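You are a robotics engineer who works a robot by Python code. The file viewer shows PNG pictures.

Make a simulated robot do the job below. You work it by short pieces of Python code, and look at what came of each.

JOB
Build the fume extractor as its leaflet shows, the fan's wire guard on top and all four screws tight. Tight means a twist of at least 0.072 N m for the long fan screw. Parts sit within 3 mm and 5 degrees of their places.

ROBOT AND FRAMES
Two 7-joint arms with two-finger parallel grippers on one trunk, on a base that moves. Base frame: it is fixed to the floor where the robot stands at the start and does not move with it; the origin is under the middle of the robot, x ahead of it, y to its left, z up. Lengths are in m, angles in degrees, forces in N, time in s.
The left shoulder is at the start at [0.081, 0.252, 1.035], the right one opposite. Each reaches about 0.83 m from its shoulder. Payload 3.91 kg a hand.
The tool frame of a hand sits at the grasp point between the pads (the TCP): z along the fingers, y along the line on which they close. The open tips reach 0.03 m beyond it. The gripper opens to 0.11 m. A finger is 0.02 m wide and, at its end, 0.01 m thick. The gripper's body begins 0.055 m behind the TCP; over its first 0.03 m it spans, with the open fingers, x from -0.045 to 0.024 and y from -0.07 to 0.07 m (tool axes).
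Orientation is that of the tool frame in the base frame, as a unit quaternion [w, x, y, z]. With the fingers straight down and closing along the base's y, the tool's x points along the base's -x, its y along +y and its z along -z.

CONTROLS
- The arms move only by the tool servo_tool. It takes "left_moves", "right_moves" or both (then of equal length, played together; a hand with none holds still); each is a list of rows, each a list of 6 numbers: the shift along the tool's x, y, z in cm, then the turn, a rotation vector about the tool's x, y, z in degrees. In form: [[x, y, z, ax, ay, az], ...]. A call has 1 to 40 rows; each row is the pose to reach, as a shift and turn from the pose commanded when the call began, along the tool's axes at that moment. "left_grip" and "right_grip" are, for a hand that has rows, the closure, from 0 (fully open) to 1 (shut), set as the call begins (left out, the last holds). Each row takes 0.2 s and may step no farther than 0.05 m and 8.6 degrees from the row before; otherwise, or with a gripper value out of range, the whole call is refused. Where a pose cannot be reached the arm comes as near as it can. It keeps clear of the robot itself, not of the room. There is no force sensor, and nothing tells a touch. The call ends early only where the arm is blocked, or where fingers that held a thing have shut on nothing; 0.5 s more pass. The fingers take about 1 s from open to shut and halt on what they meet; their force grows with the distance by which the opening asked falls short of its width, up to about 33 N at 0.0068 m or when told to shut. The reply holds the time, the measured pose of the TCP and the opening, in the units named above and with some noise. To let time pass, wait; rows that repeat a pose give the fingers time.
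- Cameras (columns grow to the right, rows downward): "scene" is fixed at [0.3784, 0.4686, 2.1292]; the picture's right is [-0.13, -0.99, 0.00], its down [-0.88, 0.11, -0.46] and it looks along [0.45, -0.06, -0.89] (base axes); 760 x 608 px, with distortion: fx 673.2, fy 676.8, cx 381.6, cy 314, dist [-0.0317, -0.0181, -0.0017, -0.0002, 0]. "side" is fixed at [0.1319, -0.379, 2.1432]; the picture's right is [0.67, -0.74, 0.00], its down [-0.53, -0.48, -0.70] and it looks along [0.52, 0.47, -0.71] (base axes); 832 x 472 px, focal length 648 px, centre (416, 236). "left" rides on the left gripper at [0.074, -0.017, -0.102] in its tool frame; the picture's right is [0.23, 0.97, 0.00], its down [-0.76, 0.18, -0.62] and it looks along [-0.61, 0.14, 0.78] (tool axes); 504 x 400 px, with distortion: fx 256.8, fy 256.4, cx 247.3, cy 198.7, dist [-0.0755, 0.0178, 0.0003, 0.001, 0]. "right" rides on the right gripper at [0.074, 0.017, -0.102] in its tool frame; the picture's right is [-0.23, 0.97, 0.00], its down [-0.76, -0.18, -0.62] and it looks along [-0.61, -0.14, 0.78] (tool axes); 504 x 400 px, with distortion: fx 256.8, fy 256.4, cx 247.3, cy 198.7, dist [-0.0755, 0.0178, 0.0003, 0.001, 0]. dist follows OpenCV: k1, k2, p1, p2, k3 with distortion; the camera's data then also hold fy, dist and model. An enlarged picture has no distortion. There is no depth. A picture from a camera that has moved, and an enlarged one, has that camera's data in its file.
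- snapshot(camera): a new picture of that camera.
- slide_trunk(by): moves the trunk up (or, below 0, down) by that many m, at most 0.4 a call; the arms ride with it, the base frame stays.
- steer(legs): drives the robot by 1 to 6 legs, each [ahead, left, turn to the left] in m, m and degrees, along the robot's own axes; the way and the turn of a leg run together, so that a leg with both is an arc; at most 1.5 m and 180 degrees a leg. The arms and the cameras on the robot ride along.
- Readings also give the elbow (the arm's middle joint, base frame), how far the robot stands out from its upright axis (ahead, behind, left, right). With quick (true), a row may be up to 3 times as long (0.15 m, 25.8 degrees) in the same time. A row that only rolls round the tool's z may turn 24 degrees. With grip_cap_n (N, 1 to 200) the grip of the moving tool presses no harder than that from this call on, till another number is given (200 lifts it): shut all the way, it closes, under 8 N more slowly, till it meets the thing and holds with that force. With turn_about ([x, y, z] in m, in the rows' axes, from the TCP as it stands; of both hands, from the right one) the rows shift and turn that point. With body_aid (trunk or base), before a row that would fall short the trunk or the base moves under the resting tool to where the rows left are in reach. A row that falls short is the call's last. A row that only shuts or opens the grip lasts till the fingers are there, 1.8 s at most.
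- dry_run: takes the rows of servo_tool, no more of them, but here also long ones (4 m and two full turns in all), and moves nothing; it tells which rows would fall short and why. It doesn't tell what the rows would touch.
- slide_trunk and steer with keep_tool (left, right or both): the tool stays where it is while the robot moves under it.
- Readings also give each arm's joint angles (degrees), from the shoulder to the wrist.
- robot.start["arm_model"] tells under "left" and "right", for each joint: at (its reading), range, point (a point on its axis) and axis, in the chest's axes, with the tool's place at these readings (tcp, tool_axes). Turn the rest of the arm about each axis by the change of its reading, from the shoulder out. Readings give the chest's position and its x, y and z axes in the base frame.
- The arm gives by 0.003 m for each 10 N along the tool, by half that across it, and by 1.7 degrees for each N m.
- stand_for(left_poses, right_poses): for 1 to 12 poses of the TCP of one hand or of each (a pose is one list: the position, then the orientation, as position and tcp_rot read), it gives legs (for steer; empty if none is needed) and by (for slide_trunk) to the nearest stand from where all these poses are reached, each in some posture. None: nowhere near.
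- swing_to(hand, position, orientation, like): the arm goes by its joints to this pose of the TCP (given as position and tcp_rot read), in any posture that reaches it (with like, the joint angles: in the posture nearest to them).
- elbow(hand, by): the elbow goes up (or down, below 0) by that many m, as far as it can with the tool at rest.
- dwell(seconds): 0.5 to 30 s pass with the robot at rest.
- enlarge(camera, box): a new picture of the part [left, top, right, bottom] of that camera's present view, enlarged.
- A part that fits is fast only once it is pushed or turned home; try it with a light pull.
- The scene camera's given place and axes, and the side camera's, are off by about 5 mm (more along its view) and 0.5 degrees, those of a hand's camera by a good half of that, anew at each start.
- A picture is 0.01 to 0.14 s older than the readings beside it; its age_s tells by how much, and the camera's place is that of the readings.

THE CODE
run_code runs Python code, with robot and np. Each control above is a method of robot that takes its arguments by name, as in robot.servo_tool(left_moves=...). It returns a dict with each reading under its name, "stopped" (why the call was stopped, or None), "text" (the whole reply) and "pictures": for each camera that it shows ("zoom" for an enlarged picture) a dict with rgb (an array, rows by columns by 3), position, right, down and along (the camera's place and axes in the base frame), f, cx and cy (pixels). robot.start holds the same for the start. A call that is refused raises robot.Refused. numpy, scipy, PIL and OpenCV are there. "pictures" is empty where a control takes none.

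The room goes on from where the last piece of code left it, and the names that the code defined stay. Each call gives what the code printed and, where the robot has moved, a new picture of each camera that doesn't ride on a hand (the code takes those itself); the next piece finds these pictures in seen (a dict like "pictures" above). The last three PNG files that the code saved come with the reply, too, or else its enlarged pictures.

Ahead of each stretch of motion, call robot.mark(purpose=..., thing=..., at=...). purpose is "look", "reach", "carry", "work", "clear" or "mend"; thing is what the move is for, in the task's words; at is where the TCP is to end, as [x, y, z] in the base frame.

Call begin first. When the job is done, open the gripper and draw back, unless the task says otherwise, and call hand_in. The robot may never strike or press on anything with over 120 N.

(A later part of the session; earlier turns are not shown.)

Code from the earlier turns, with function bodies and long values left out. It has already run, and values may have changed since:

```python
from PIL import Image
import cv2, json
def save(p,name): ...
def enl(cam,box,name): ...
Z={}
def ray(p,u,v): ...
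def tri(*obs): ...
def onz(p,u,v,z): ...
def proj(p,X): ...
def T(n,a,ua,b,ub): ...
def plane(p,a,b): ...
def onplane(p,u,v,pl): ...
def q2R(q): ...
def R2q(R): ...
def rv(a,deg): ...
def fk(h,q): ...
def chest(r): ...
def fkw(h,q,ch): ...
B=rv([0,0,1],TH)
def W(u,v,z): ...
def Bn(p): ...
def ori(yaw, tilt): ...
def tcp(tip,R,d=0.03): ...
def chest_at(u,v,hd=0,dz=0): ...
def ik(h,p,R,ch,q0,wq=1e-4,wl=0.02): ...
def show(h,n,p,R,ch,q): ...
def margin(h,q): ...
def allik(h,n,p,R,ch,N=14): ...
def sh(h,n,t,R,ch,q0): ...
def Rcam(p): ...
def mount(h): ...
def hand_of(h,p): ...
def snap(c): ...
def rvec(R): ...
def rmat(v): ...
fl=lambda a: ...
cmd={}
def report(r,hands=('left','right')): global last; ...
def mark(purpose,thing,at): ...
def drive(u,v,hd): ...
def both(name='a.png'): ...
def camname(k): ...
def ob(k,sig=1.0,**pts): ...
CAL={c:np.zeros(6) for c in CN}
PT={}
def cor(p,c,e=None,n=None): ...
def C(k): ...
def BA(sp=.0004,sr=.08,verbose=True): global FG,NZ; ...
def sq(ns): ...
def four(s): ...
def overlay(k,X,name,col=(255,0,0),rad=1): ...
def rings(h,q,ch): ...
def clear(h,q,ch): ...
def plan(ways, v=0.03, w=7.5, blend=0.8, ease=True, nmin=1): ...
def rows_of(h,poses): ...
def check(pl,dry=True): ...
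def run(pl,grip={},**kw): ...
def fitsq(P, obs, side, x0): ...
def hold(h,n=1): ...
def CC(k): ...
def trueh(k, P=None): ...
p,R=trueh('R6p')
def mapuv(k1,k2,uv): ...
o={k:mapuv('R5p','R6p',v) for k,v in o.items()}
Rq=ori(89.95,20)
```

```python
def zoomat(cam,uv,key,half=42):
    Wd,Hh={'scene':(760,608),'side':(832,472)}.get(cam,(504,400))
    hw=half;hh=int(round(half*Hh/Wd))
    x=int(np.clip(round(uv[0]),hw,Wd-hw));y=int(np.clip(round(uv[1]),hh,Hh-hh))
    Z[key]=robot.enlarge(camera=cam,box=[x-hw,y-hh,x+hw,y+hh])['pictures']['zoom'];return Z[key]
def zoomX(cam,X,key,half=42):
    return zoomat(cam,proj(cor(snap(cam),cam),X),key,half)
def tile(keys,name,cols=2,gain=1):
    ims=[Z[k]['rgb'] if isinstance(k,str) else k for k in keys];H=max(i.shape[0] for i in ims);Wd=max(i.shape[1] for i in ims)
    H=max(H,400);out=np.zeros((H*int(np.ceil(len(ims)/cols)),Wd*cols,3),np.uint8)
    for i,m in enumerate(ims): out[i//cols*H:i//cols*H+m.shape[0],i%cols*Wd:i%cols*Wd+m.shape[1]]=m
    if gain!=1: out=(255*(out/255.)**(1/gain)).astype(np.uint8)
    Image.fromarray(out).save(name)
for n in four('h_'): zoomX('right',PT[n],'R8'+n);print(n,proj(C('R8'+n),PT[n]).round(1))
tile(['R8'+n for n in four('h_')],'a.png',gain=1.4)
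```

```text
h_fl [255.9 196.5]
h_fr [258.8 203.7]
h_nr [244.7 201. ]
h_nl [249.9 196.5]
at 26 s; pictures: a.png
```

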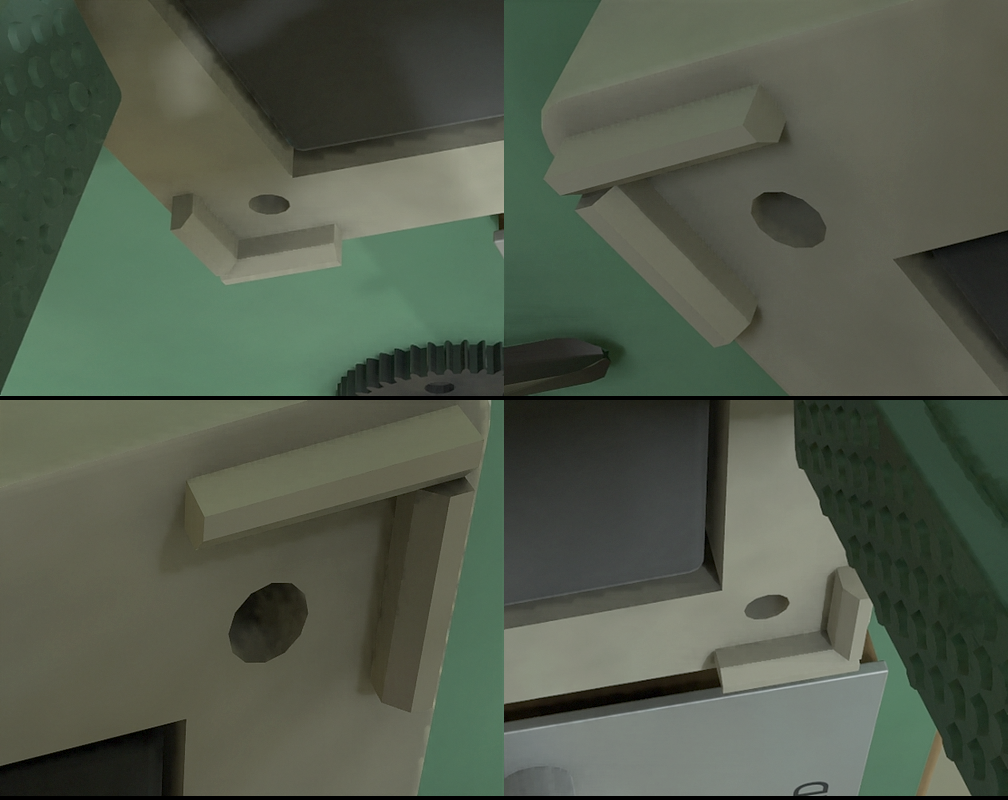

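```python
ob('R8h_fl',1,h_fl=(268.5,204),k_fl=(294,176.5));ob('R8h_fr',1,h_fr=(284.5,219.5),k_fr=(389.5,258));ob('R8h_nr',1,h_nr=(268.5,222),k_nr=(186.5,319));ob('R8h_nl',1,h_nl=(263,206.5),k_nl=(218,190))
BA(.0008,.15,False)
for n in(four('h_'),four('k_'),four('f_')): print(n[0],sq(n))
for k in('R6p','R8h_fl'):
    p,R=trueh(k);print(Bn(p+R[:,2]*.03),rvec(cmd['right'][1].T@R))
hc=sq(four('h_'))[0];zt=hc[2]
print('hole dia',np.linalg.norm(onz(CC('R8h_nr'),229,227,zt)-onz(CC('R8h_nr'),308,217,zt)))
for uv in[(371,286),(397,98),(184,81)]: print('bracket',Bn(onz(CC('R8h_nr'),*uv,zt))-hc)
for uv in[(212,250),(318,232)]: print('bracket',Bn(onz(CC('R8h_nl'),*uv,zt))-hc)
fc=sq(four('f_'))[0]
for uv in[(200,113),(400,158)]: print('fan edge',Bn(onz(CC('L1f'),*uv,fc[2]))-fc)
for uv in[(400,134),(212,290),(566,290)]: print('fan edge',Bn(onz(CC('s_f'),*uv,fc[2]))-fc)
print('fan bottom',Bn(onplane(CC('L1f'),300,88,(W(0,fc[1]+.06,0),B[:,1]))),Bn(onplane(CC('s_f'),400,477.5,(W(fc[0]-.06,0,0),B[:,0]))))
print('bridge',[Bn(onz(CC('s_f'),*uv,.8106)) for uv in((679,156),(650,600))])
TL=18
RL,RR_=ori(-90,TL),ori(90,TL)
zc=fc[2]-.017
gap=.06+.0097*np.cos(np.radians(TL))
tl=W(fc[0],fc[1]+gap+.012,zc+.004);tr=W(fc[0],fc[1]-gap-.012,zc+.004)
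t0l=cmd['left'][0]+cmd['left'][1][:,2]*.03
pl1=plan({'right':[(W(.845,.24,.90),Rq,.025),(W(.875,.33,.915),RR_,.04),(W(.885,.60,.915),RR_,.04),(W(.895,.685,.85),RR_,.035),(W(.94,fc[1]-gap-.014,.83),RR_),(tr,RR_,.02)],
 'left':[(t0l,cmd['left'][1])]*3+[(W(.895,.875,.85),RL),(W(.94,fc[1]+gap+.014,.83),RL),(tl,RL,.02)]})
check(pl1)
```

```text
finger l_f1 [-0.1 -3.1]
scene [-1.46  1.58  3.91] [ 0.24 -0.12  0.05]
side [-0.08 -1.42  0.83] [ 0.05 -0.07  0.29]
left [-2.41  3.23  1.91] [-0.06 -0.18  0.13]
right [ 2.63 -2.06  0.07] [-0.04 -0.01 -0.19]
finger [0.0097 0.0558 0.03   0.    ] cost 14.9 117
noise rms [0.4411 0.5106 0.2986 0.0502 0.0376 0.0249]
h_fl (array([0.8417, 0.2367, 0.8408]), np.float64(0.5061121483957455), np.float64(0.10482316376437144), np.float64(0.10488231587818012))
k_fl (array([0.8416, 0.2367, 0.8408]), np.float64(0.5026085812177604), np.float64(0.09360445585958146), np.float64(0.09370649360403722))
f_fl (array([0.9853, 0.7899, 0.8394]), np.float64(-0.03807964556396795), np.float64(0.1049748916777012), np.float64(0.10497514164446763))
[0.8417 0.2416 0.8623] [ 0.1569 -0.3536 -0.9372]
[0.8416 0.2407 0.8447] [ 0.2739 -0.1453 -0.3421]
hole dia 0.0055860069033139914
bracket [-0.06   -0.0463  0.    ]
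bracket [-0.0597 -0.059   0.    ]
bracket [-0.0455 -0.0635  0.    ]
bracket [-0.047   0.0604  0.    ]
bracket [-0.0602  0.0604  0.    ]
fan edge [-0.0416  0.0608  0.    ]
fan edge [0.0268 0.0608 0.    ]
fan edge [ 0.06    0.0003 -0.    ]
fan edge [-0.0004  0.0596 -0.    ]
fan edge [-0.0015 -0.0611 -0.    ]
fan bottom [0.984  0.8499 0.8126] [0.9253 0.7848 0.8149]
bridge [array([1.0517, 0.6969, 0.8106]), array([0.8813, 0.6981, 0.8106])]
right 20 rows; shelf mm [ 85  78  71  60  51  47  47  47  45  38  33  29  25  22  19  12   3  -5  -9 -11] wall 0.554 low 0.961 margin 22 err 0.0000 [ 132.    7. -104.   68.  110.  -65.  -24.]
left 20 rows; shelf mm [55 55 55 55 55 55 55 55 55 55 55 53 47 39 37 36 34 27 24 24] wall 0.092 low 0.965 margin 23 err 0.0000 [123.  34. -89.  67. 106. -84. -68.]
every row is in reach
at 26 s; pictures: scene, side
```

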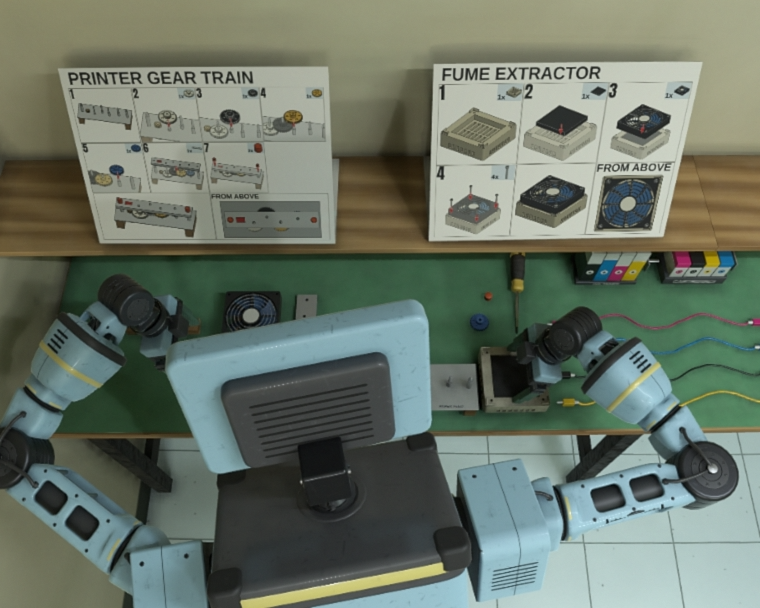

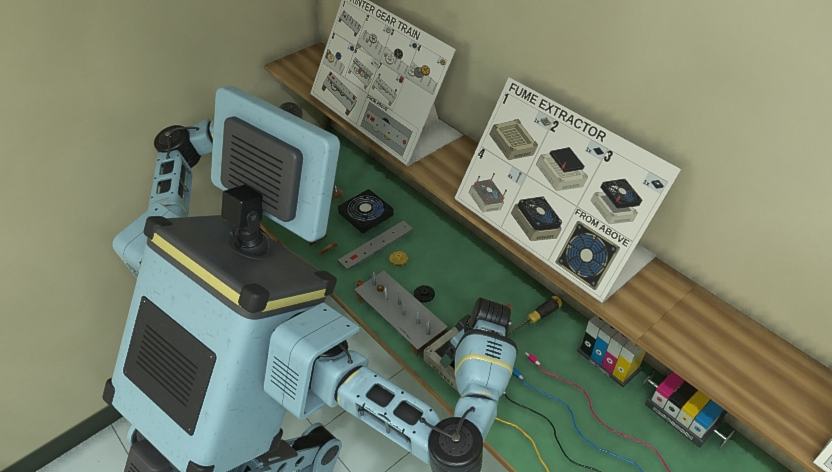

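```python
print('plate',Bn(tri((C('s_h'),127,213),(C('d_h'),319,66))[0]),Bn(tri((C('s_h'),149,501),(C('d_h'),153,190))[0]))
RL,RR_=ori(-90,20),ori(90,37)
def ctip(u,v,z,R): return W(u,v,z)+R[:,0]*.0097
zc=.829
tl=ctip(fc[0],fc[1]+.06+.008,zc,RL);tr=ctip(fc[0],fc[1]-.06-.008,zc,RR_)
pl1=plan({'right':[(W(.845,.24,.895),Rq,.025),(W(.872,.32,.912),ori(90,25),.04),(W(.885,.60,.912),RR_,.042),(W(.895,.69,.848),RR_,.035),(tr+W(-.045,-.002,.004),RR_),(tr,RR_,.02)],
 'left':[(t0l,cmd['left'][1])]*3+[(W(.895,.872,.852),RL),(tl+W(-.045,.002,.006),RL),(tl,RL,.02)]})
check(pl1)
```

```text
plate [0.8697 0.3156 0.8376] [0.7704 0.3156 0.8369]
right 20 rows; shelf mm [85 77 70 59 50 47 47 46 46 46 41 36 36 38 43 40 35 32 30 30] wall 0.614 low 0.933 margin 22 err 0.0000 [121.  19. -91.  78. 103. -53. -26.]
left 20 rows; shelf mm [55 55 55 55 55 55 55 55 55 55 55 52 45 39 38 37 35 27 26 27] wall 0.092 low 0.961 margin 23 err 0.0000 [123.  34. -88.  67. 107. -83. -69.]
every row is in reach
at 26 s; pictures: scene, side
```

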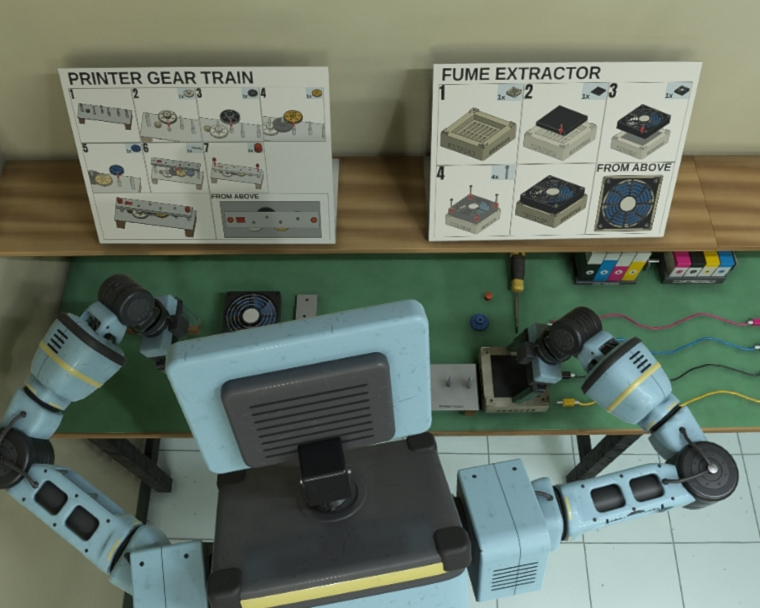

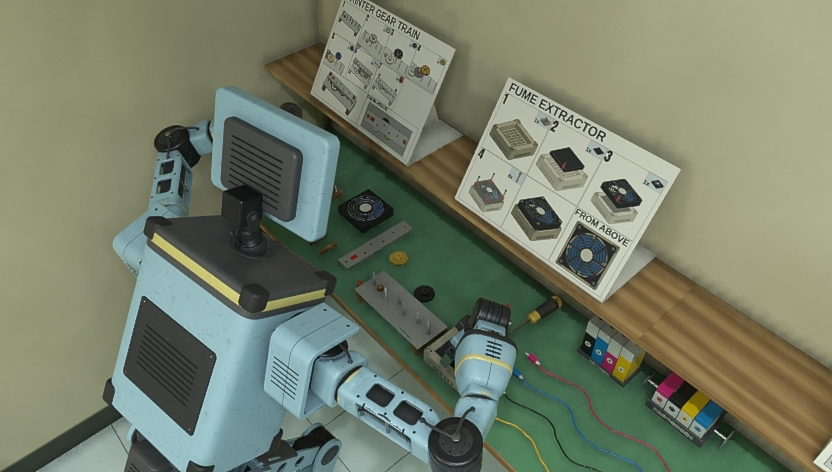

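```python
pl1=plan({'right':[(W(.845,.24,.895),Rq,.025),(W(.872,.32,.912),ori(90,25),.04),(W(.885,.60,.912),RR_,.042),(W(.90,.697,.851),RR_,.035)],
 'left':[(t0l,cmd['left'][1])]*2+[(t0l+W(.01,-.003,-.02),ori(-90,17)),(W(.90,.874,.851),RL)]})
mark('reach','fan',tcp(tr,RR_))
r=run(pl1,{'left':.07,'right':.07},grip_cap_n=200)
Z['L9'],Z['R9']=both()
for n in four('f_'):
    zoomX('right',PT[n],'R9'+n);zoomX('left',PT[n],'L9'+n);print(n,proj(C('L9'+n),PT[n]).round(1),proj(C('R9'+n),PT[n]).round(1))
tile(['L9'+n for n in four('f_')],'b.png',gain=1.5);tile(['R9'+n for n in four('f_')],'c.png',gain=1.5)
```

```text
t 29.8 stopped None chest [0.5211, 0.513, 1.0454] [0.8296, 0.0457, -0.5565]
right tipB [0.9006 0.6978 0.8538] open 0.0702 q [112.5, 25.2, -77.2, 102.1, 84.5, -62.7, -5.6] elbowB [0.84 0.26 0.98]
   cam-cmd mm [0.25 0.78 2.73] read-cmd [ 0.8  -0.47  2.24] rot [ 0.578 -0.155 -0.281]
left tipB [0.9008 0.8719 0.8536] open 0.0701 q [123.3, 49.2, -85.3, 92.6, 106.7, -83.2, -57.2] elbowB [0.63 1.09 1.03]
   cam-cmd mm [ 0.86 -2.02  2.57] read-cmd [ 0.04 -1.15  0.21] rot [ 0.064 -0.157  0.344]
   clear [0.052 0.638 0.92 ]
   clear [0.041 0.1   0.981]
f_fl [247.3 196.8] [253.4 195.6]
f_fr [248.5 194.9] [260.1 199.4]
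f_nr [253.8 196.5] [255.8 201.1]
f_nl [252.8 198. ] [254.3 197.4]
at 30 s; pictures: scene, side, a.png, b.png, c.png
```

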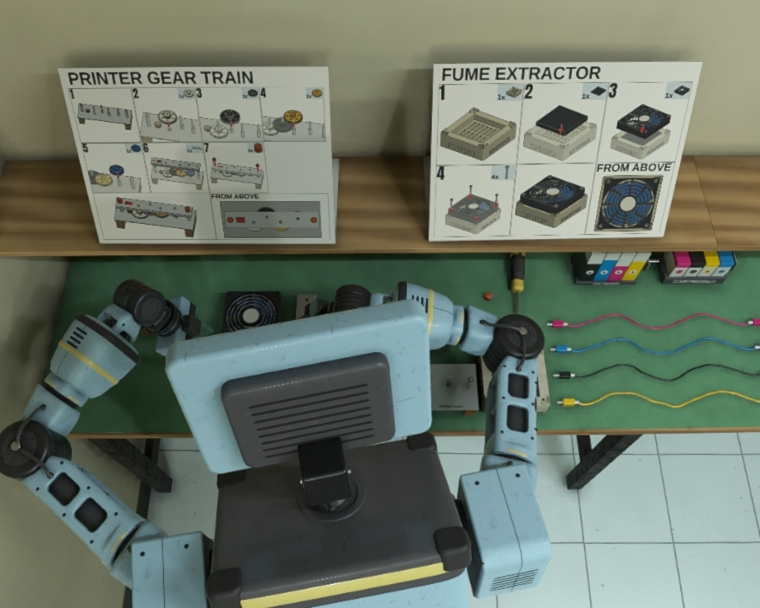

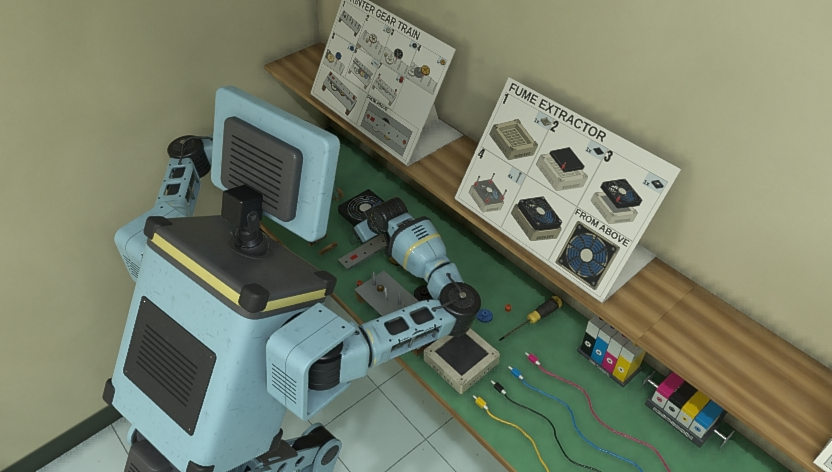

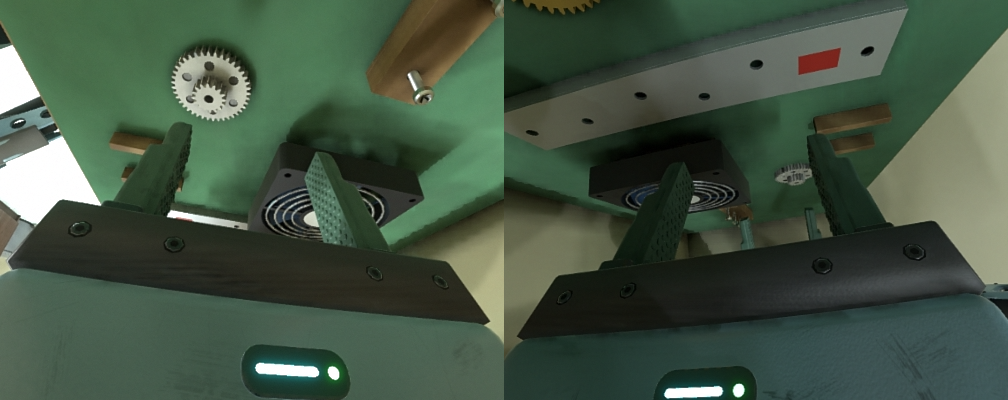

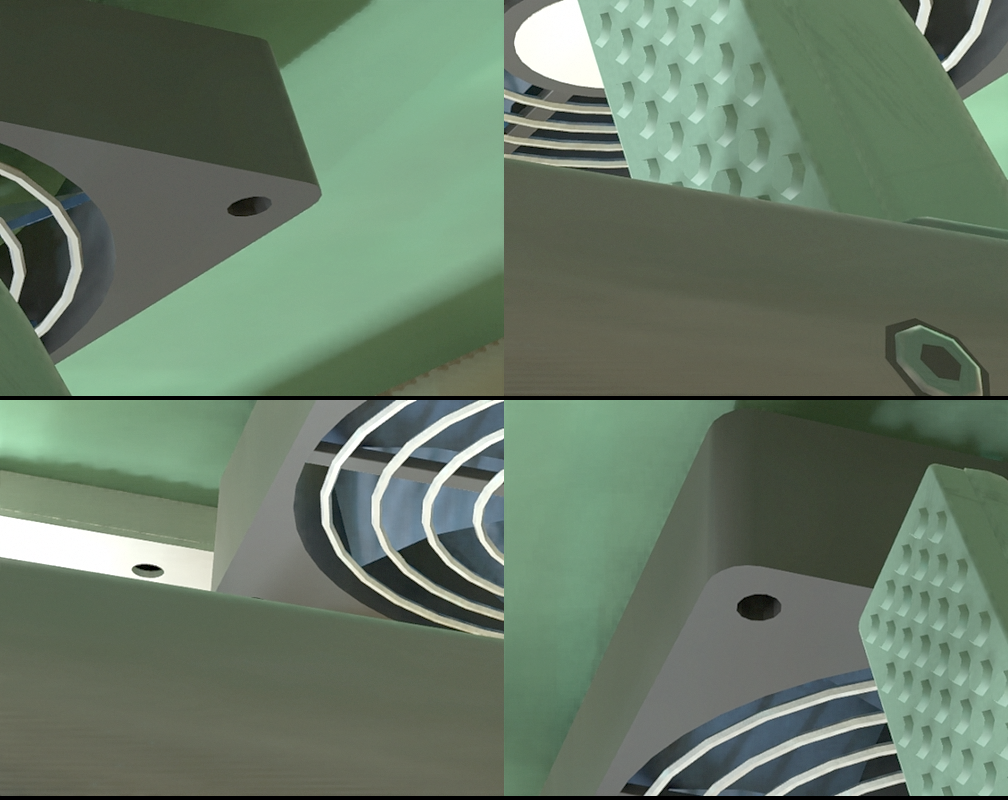

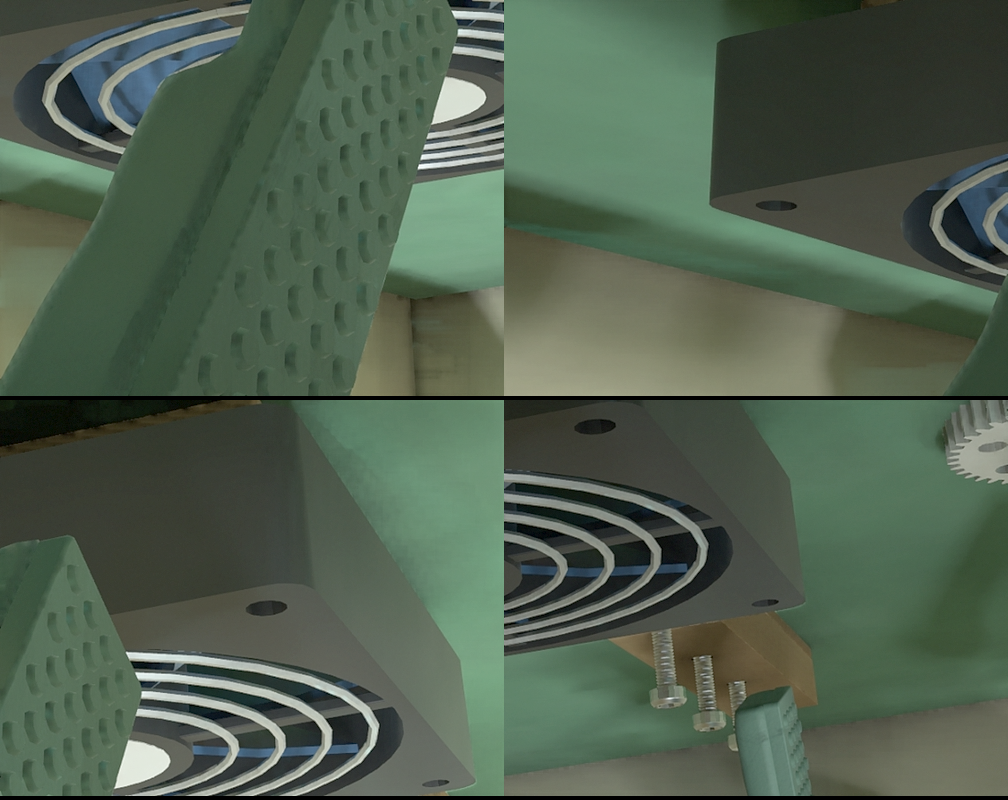

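```python
ob('L9f_fl',1,f_fl=(249.5,206));ob('L9f_nl',1,f_nl=(255,207));ob('R9f_fr',1,f_fr=(272.5,205.5));ob('R9f_nr',1,f_nr=(266.5,208));ob('R9f_nl',1,f_nl=(261,202.5))
zoomX('left',PT['s3'],'L9s3');zoomX('left',PT['wg'],'L9wg');zoomX('right',(PT['br1']+PT['br2'])/2,'R9br');zoomX('right',PT['wg'],'R9wg')
tile(['L9s3','L9wg','R9br','R9wg'],'a.png',gain=1.3)
pl1=plan({'right':[(tr+W(-.045,-.002,.004),RR_),(tr,RR_,.018)],'left':[(tl+W(-.045,.002,.006),RL),(tl,RL,.018)]})
check(pl1,False)
r=run(pl1)
Z['L10'],Z['R10']=both('b.png')
for k,n in(('L10','f_nl'),('L10','f_fl'),('R10','f_fr'),('R10','f_nr')):
    zoomX(camname(k),PT[n],k+n);print(n,proj(C(k+n),PT[n]).round(1))
tile(['L10f_nl','L10f_fl','R10f_fr','R10f_nr'],'c.png',gain=1.5)
```

```text
right 6 rows; shelf mm [50 45 44 41 40 39] wall 0.614 low 0.917 margin 41 err 0.0000 [114.  18. -82.  78.  95. -59. -25.]
left 6 rows; shelf mm [37 35 30 26 26 27] wall 0.106 low 0.962 margin 32 err 0.0000 [123.  34. -88.  67. 107. -83. -69.]
t 31.3 stopped None chest [0.5215, 0.513, 1.0445] [0.829, 0.0457, -0.5574]
right tipB [0.9854 0.7126 0.8263] open 0.0702 q [110.8, 17.9, -75.5, 79.0, 89.7, -63.0, -24.0] elbowB [0.85 0.31 0.97]
   cam-cmd mm [-0.11 -1.57  3.07] read-cmd [ 0.27 -1.31  2.48] rot [ 0.336 -0.136 -0.274]
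left tipB [0.9855 0.8652 0.8272] open 0.0701 q [122.1, 34.5, -87.0, 67.1, 106.6, -83.6, -68.4] elbowB [0.69 1.04 1.03]
   cam-cmd mm [ 0.26 -1.66  1.48] read-cmd [ 0.43 -0.1  -0.67] rot [ 0.175 -0.223  0.313]
   clear [0.044 0.616 0.906]
   clear [0.028 0.159 0.96 ]
f_nl [256.8 201.3]
f_fl [251.6 195.2]
f_fr [252. 200.]
f_nr [248.5 198.3]
at 31 s; pictures: scene, side, a.png, b.png, c.png
```

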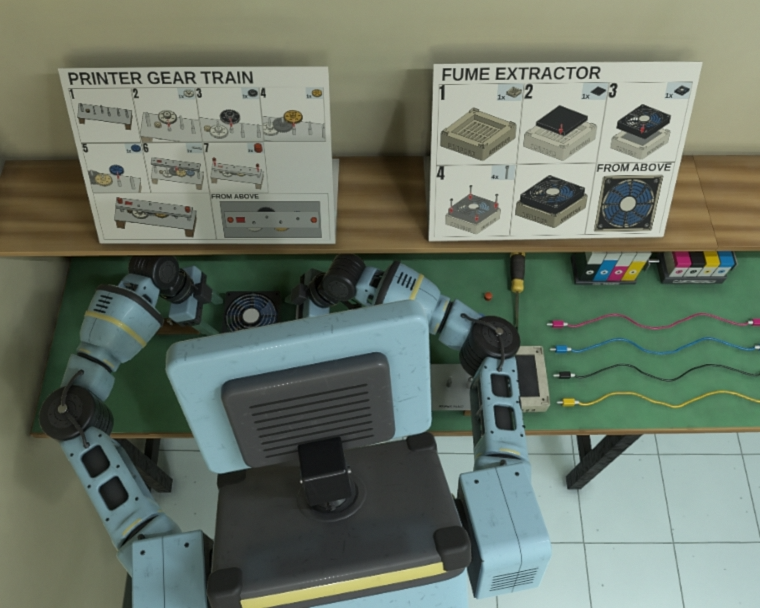

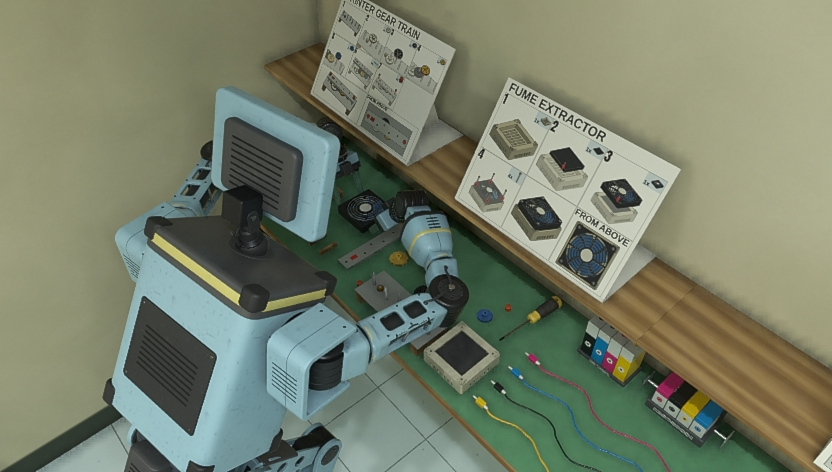

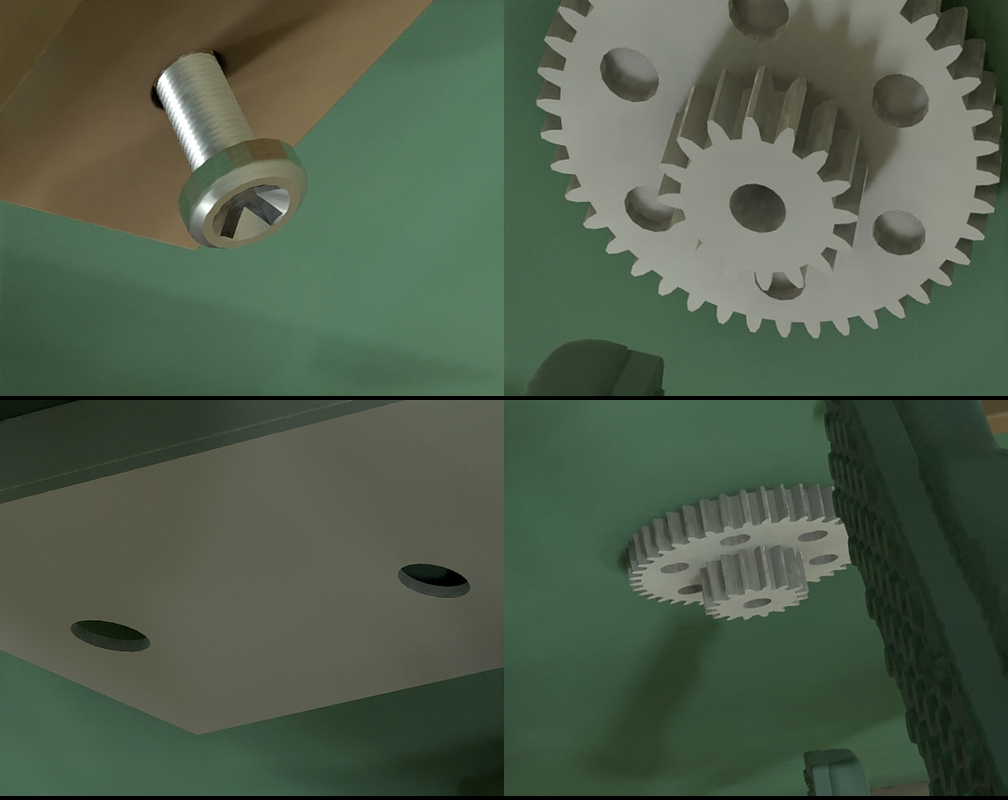

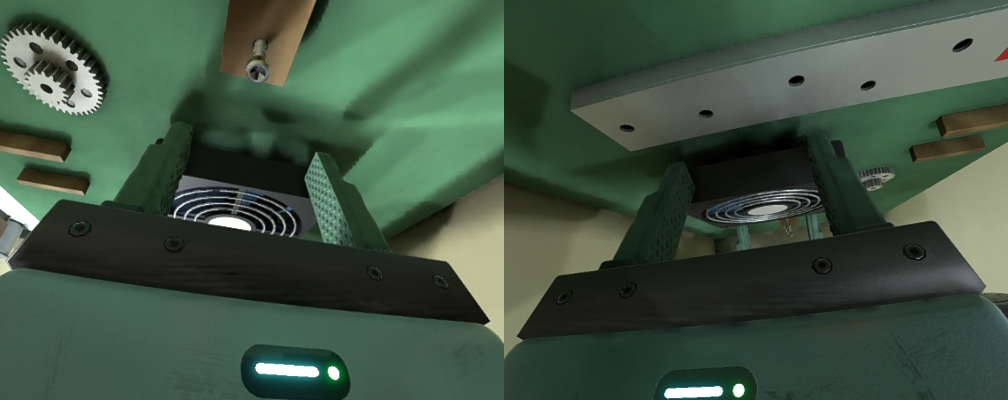

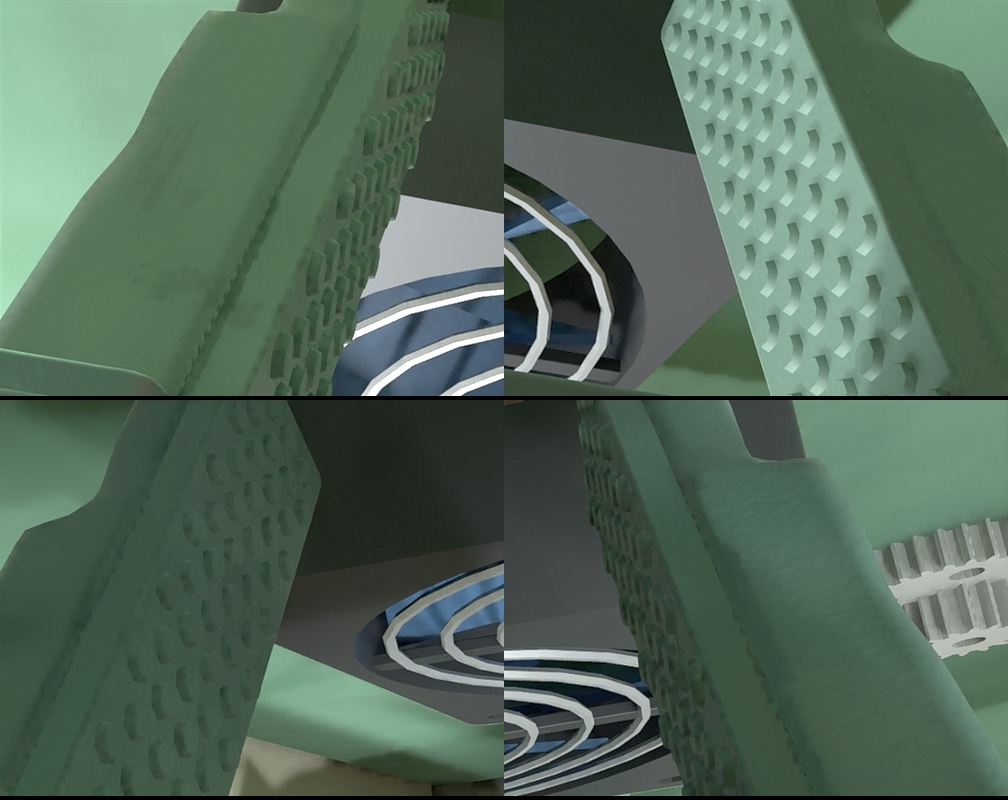

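```python
ob('L9s3',2,s3=(253,212));ob('L9wg',1,wg=(253.5,207.5));ob('R9br',1,br1=(110,235.5),br2=(434,181));ob('R9wg',1,wg=(253,203))
zoomX('left',PT['s3'],'L10s3');zoomX('left',PT['wg'],'L10wg');zoomat('right',(163,121),'R10br',50);zoomat('right',(275,225),'R10l',50)
tile(['L10s3','L10wg','R10br','R10l'],'a.png',gain=1.3)
```

```text
at 31 s; pictures: a.png
```

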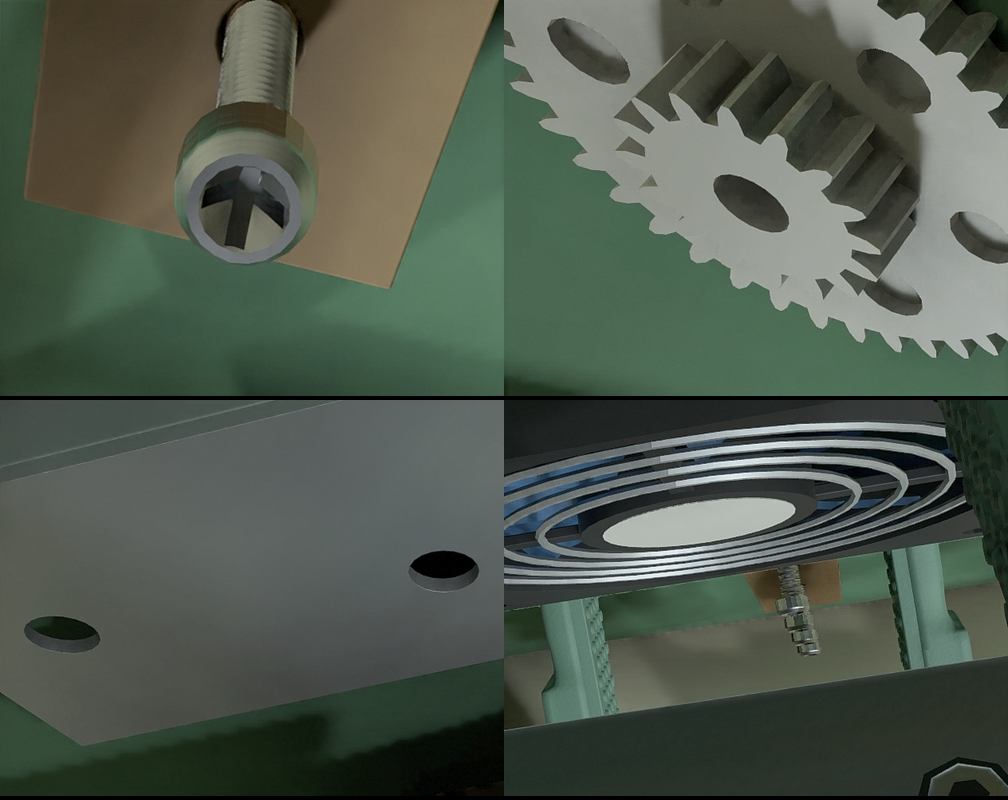

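```python
ob('L10s3',1,s3=(244,208),blk_nr=(24,199));ob('L10wg',1,wg=(247,203));ob('R10br',1,br1=(62,234.5),br2=(443.5,171));ob('R10l',1,f_c=(195,123.5));ob('R10f_nr',1.5,wg=(465,241));ob('R10l',2,s0=(305,254))
ob('s_f',f_c=(387,287.5));ob('d_f',f_c=(502,291.5))
BA(.0008,.15,False)
for n in(four('h_'),four('f_')): print(n[0],sq(n))
for k in('L9s3','R9br','L10s3','R10br'):
    h=camname(k);p,R=trueh(k);print(k,Bn(p+R[:,2]*.03),'corner',Bn(p+R@[-.0097,0,.03]),'err',Bn(p-cmd[h][0])*1e3,rvec(cmd[h][1].T@R))
P=CC('L10s3');d=(PT['s3']-[0,0,.002]-P['position'])@P['along'];print('head',144*d/P['f'],'shank',77*((PT['s3']-[0,0,.012]-P['position'])@P['along'])/P['f'],Bn(PT['s3']))
```

```text
finger l_f1 [-0.1 -3.2]
scene [-1.43  1.25  3.28] [ 0.23 -0.12  0.06]
side [ 0.41 -1.34 -0.16] [ 0.06 -0.09  0.31]
left [-2.41  3.28  1.72] [-0.06 -0.18  0.11]
right [ 2.74 -1.88 -0.17] [ 0.01 -0.05 -0.2 ]
finger [0.0097 0.0559 0.03   0.    ] cost 17.4 154
noise rms [0.3914 0.4902 0.3621 0.0434 0.0342 0.0431]
h_fl (array([0.8415, 0.2367, 0.8409]), np.float64(0.500067328261997), np.float64(0.10488431638727544), np.float64(0.10490690991361515))
f_fl (array([0.9849, 0.7899, 0.84  ]), np.float64(-0.05932587171864769), np.float64(0.10488482041141743), np.float64(0.10492719795427323))
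L9s3 [0.9004 0.8718 0.853 ] corner [0.9003 0.8627 0.8563] err [-84.8917   4.8545  27.2757] [ 0.1162 -0.1215  0.2915]
R9br [0.9011 0.6971 0.8536] corner [0.9011 0.7048 0.8595] err [-84.5139 -17.105   30.4259] [ 0.6092 -0.1219 -0.2277]
L10s3 [0.9856 0.8654 0.8271] corner [0.9855 0.8563 0.8305] err [ 0.3739 -1.4603  1.3951] [ 0.1703 -0.2042  0.3258]
R10br [0.9857 0.713  0.8265] corner [0.9857 0.7207 0.8324] err [ 0.2001 -1.1863  3.2999] [ 0.379  -0.1158 -0.2642]
head 0.009177727398066701 shank 0.005186390865064317 [0.9755 0.9238 0.841 ]
at 31 s; pictures: none, as the robot has not moved
```

```python
def tipc(h): return cmd[h][0]+cmd[h][1][:,2]*.03
def rel(h,*ds,v=None):
    return [(tipc(h)+W(*d[:3]),cmd[h][1])+((d[3],) if len(d)>3 else ()) for d in ds]
pl1=plan({'left':rel('left',(-.0005,-.0055,-.0007,.004),(-.0005,-.0104,-.001,.002)),'right':rel('right',(-.0007,.0083,-.0027,.004),(-.0007,.0132,-.0033,.002))})
mark('reach','fan',pl1['right'][-1][0])
r=run(pl1)
Z['L11'],Z['R11']=both('a.png')
Z['s_f11']=enl('scene',[190,270,310,366],'b.png')
Z['d_f11']=enl('side',[300,170,440,250],'c.png')
```

```text
t 32.6 stopped None chest [0.5213, 0.513, 1.0446] [0.8291, 0.0457, -0.5572]
left tipB [0.9863 0.8586 0.8263] open 0.0701 q [122.1, 34.0, -87.0, 67.9, 105.9, -83.4, -67.1] elbowB [0.69 1.03 1.03]
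   cam-cmd mm [1.52 1.89 1.64] read-cmd [-0.52  2.17  0.53] rot [0.111 0.35  0.198]
right tipB [0.9862 0.7222 0.8225] open 0.0702 q [110.7, 16.0, -75.8, 77.1, 89.1, -63.0, -24.0] elbowB [0.85 0.32 0.97]
   cam-cmd mm [ 1.4  -5.02  2.73] read-cmd [ 2.09 -4.41  1.98] rot [ 0.279  0.294 -0.127]
   clear [0.028 0.161 0.96 ]
   clear [0.047 0.605 0.905]
at 33 s; pictures: scene, side, a.png, b.png, c.png
```

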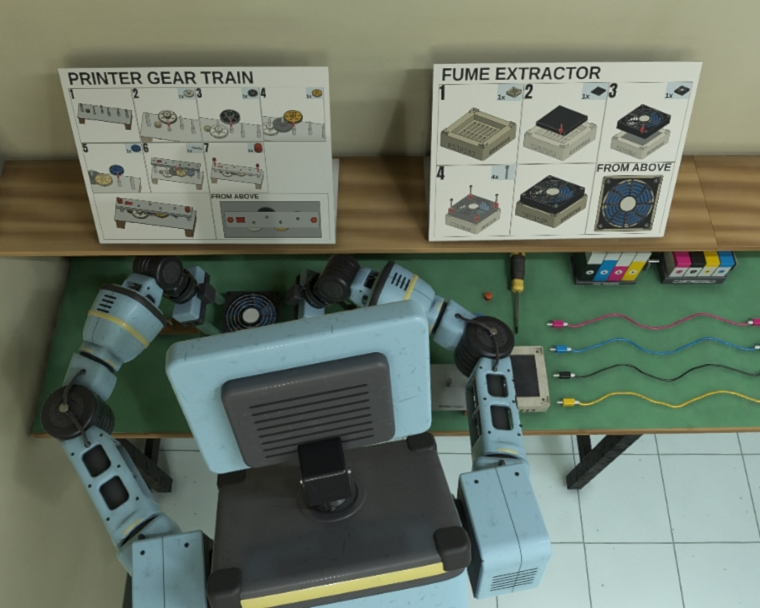

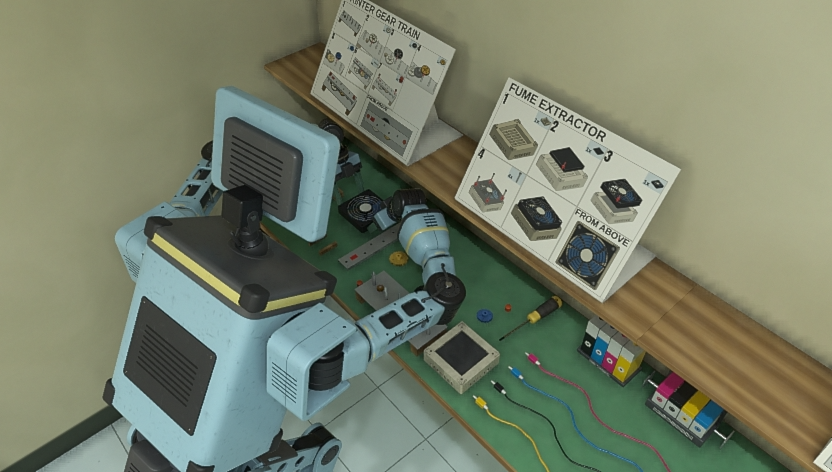

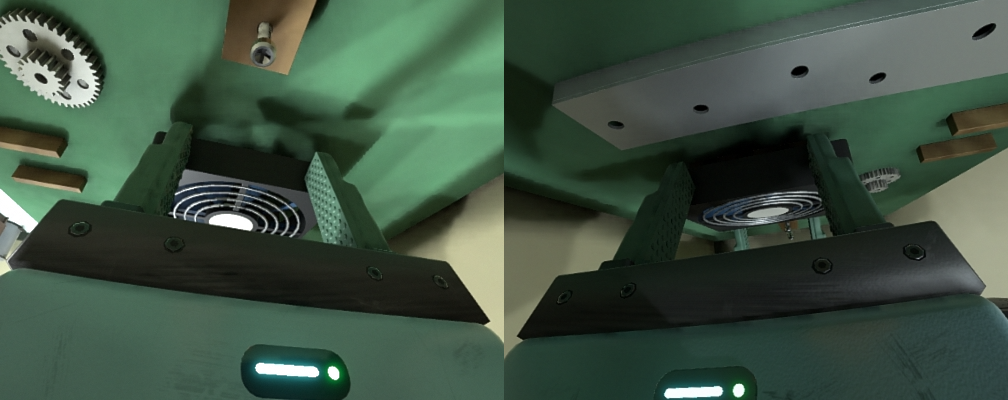

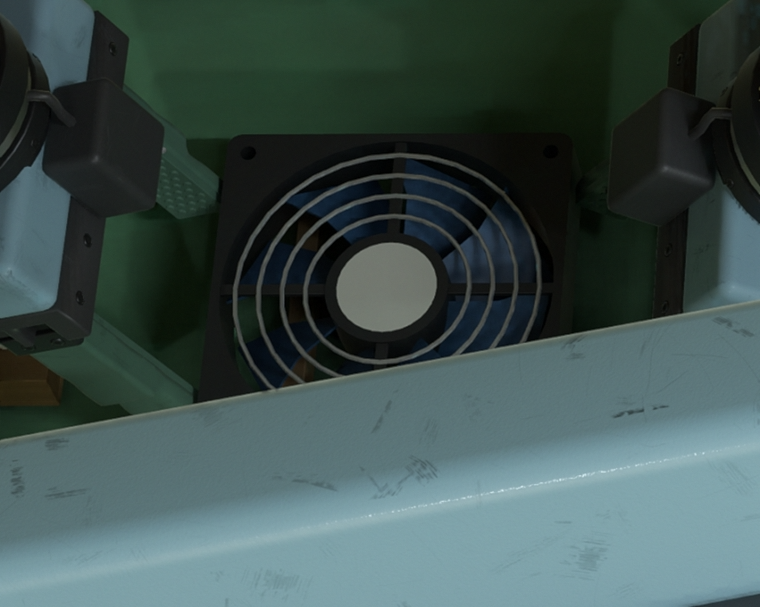

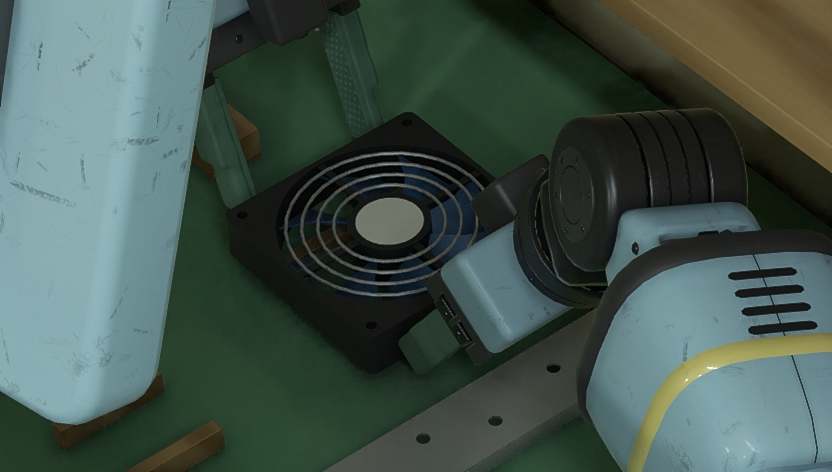

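```python
fan0=np.array([.985,.7899,.84])
def rigid(c0,ways):
    # ways: (centre uvz, yaw change, speed)
    out={}
    for h in('left','right'):
        out[h]=[(W(*c)+rv([0,0,1],a)@(tipc(h)-W(*c0)),rv([0,0,1],a)@cmd[h][1],s) for c,a,s in ways]
    return out
fan1=fan0+[-.004,0,.009]
pl1=plan(rigid(fan0,[(fan0+[0,0,.005],0,.004),(fan1,0,.005)]))
mark('carry','fan',tcp(ctip(.8415,.1767,.856,RR_),RR_))
r=run(pl1)
Z['L12'],Z['R12']=both('a.png')
Z['d_f12']=enl('side',[300,170,440,250],'c.png')
fan2=np.array([.8437,.576,.935])
pl2=plan(rigid(fan1,[([.935,.783,.858],0,.016),([.88,.762,.90],2,.02),([.862,.72,.932],4,.022),(fan2,10.65,.025)]),blend=1.5)
check(pl2)
```

```text
t 33.7 stopped None chest [0.5213, 0.5131, 1.0446] [0.8291, 0.0457, -0.5573]
left tipB [0.9825 0.8586 0.8349] open 0.0701 q [122.8, 34.7, -86.7, 69.3, 105.9, -84.1, -66.0] elbowB [0.69 1.03 1.03]
   cam-cmd mm [1.64 1.73 1.29] read-cmd [0.18 2.79 0.33] rot [-0.133  0.525  0.153]
right tipB [0.9819 0.724  0.8298] open 0.0702 q [111.4, 16.2, -75.6, 78.2, 89.0, -63.7, -22.8] elbowB [0.84 0.32 0.97]
   cam-cmd mm [ 1.11 -3.11  1.07] read-cmd [ 1.79 -3.81  0.28] rot [ 0.428  0.535 -0.193]
   clear [0.019 0.158 0.967]
   clear [0.04  0.604 0.909]
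left 17 rows; shelf mm [ 18  20  24  26  24  29  37  47  57  65  73  79  86  93  99 106 109] wall 0.105 low 0.968 margin 29 err 0.0000 [135.  28. -86. 111. 104. -75.  -5.]
right 17 rows; shelf mm [41 44 45 46 46 42 43 45 44 43 43 45 47 49 50 48 47] wall 0.603 low 0.900 margin 24 err 0.0000 [102.  51. -52. 120. 104. -81. -24.]
every row is in reach
at 34 s; pictures: scene, side, a.png, c.png
```

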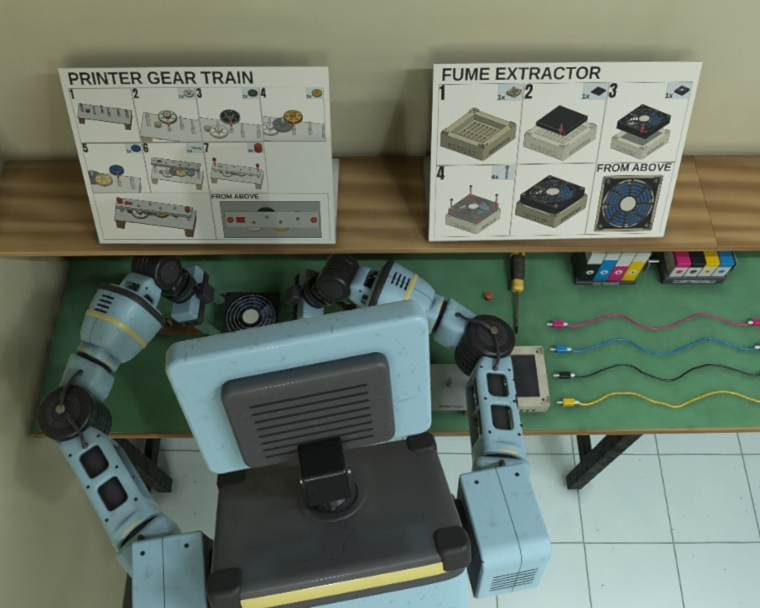

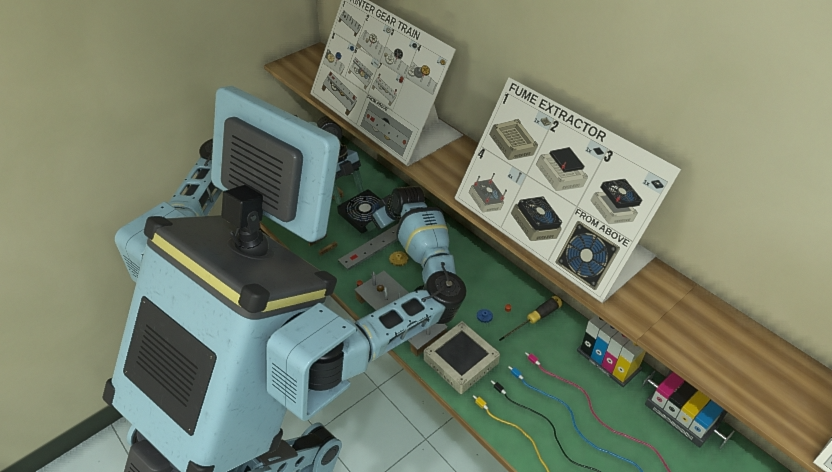

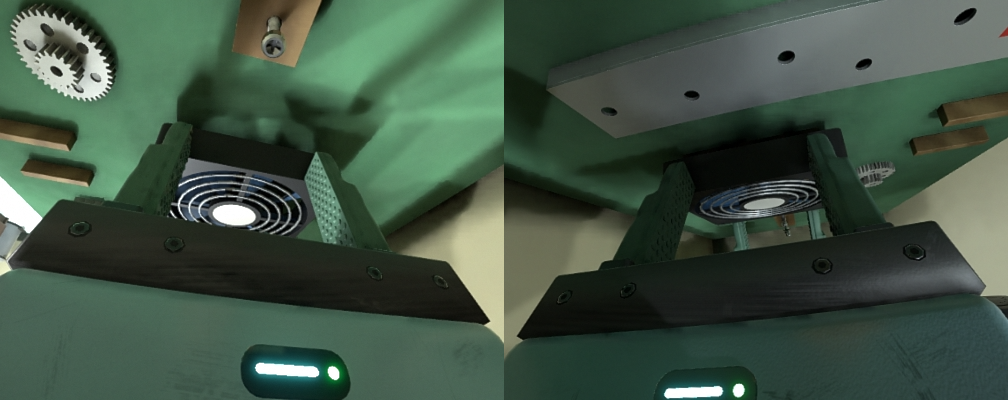

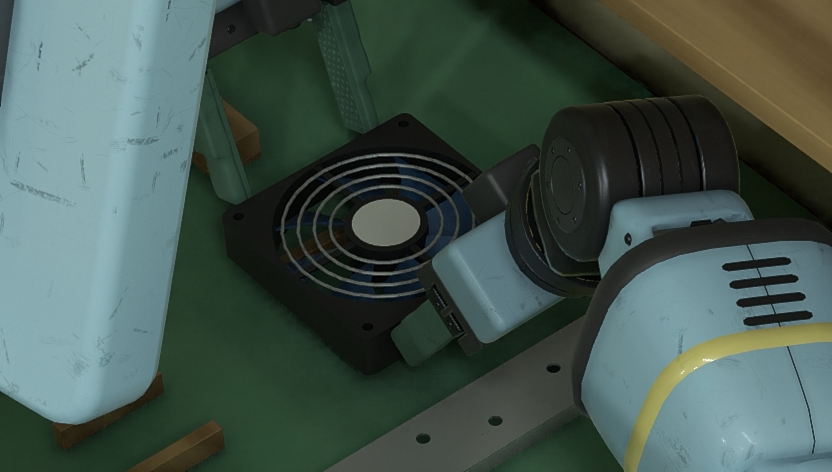

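```python
print('fan now',Bn(onz(C('d_f12'),386,222.5,.84)),'before',Bn(onz(C('d_f11'),390,221,.84)))
pl1=plan({'left':rel('left',(.0005,.001,-.010,.005),(.0005,-.005,-.0105,.003)),'right':rel('right',(.0005,-.001,-.0095,.005),(.0005,.005,-.010,.003))},blend=.4)
mark('mend','fan',pl1['right'][-1][0])
r=run(pl1)
Z['L13'],Z['R13']=both('a.png')
Z['d_f13']=enl('side',[300,170,440,250],'c.png')
```

```text
fan now [0.9833 0.7904 0.84  ] before [0.9855 0.79   0.84  ]
t 35.2 stopped None chest [0.5211, 0.513, 1.045] [0.8294, 0.0458, -0.5568]
left tipB [0.9819 0.8604 0.8248] open 0.0701 q [121.8, 34.5, -86.9, 69.2, 104.9, -83.4, -66.1] elbowB [0.69 1.03 1.03]
   cam-cmd mm [0.6  8.31 1.83] read-cmd [0.42 9.19 0.93] rot [-0.022  1.084  0.023]
right tipB [0.9829 0.7243 0.82  ] open 0.0702 q [111.3, 15.8, -76.8, 77.1, 89.3, -62.9, -23.5] elbowB [0.85 0.32 0.97]
   cam-cmd mm [ 1.61 -7.61  1.37] read-cmd [ 2.82 -8.12  1.98] rot [ 0.319  0.9   -0.138]
   clear [0.029 0.159 0.959]
   clear [0.046 0.602 0.909]
at 35 s; pictures: scene, side, a.png, c.png
```

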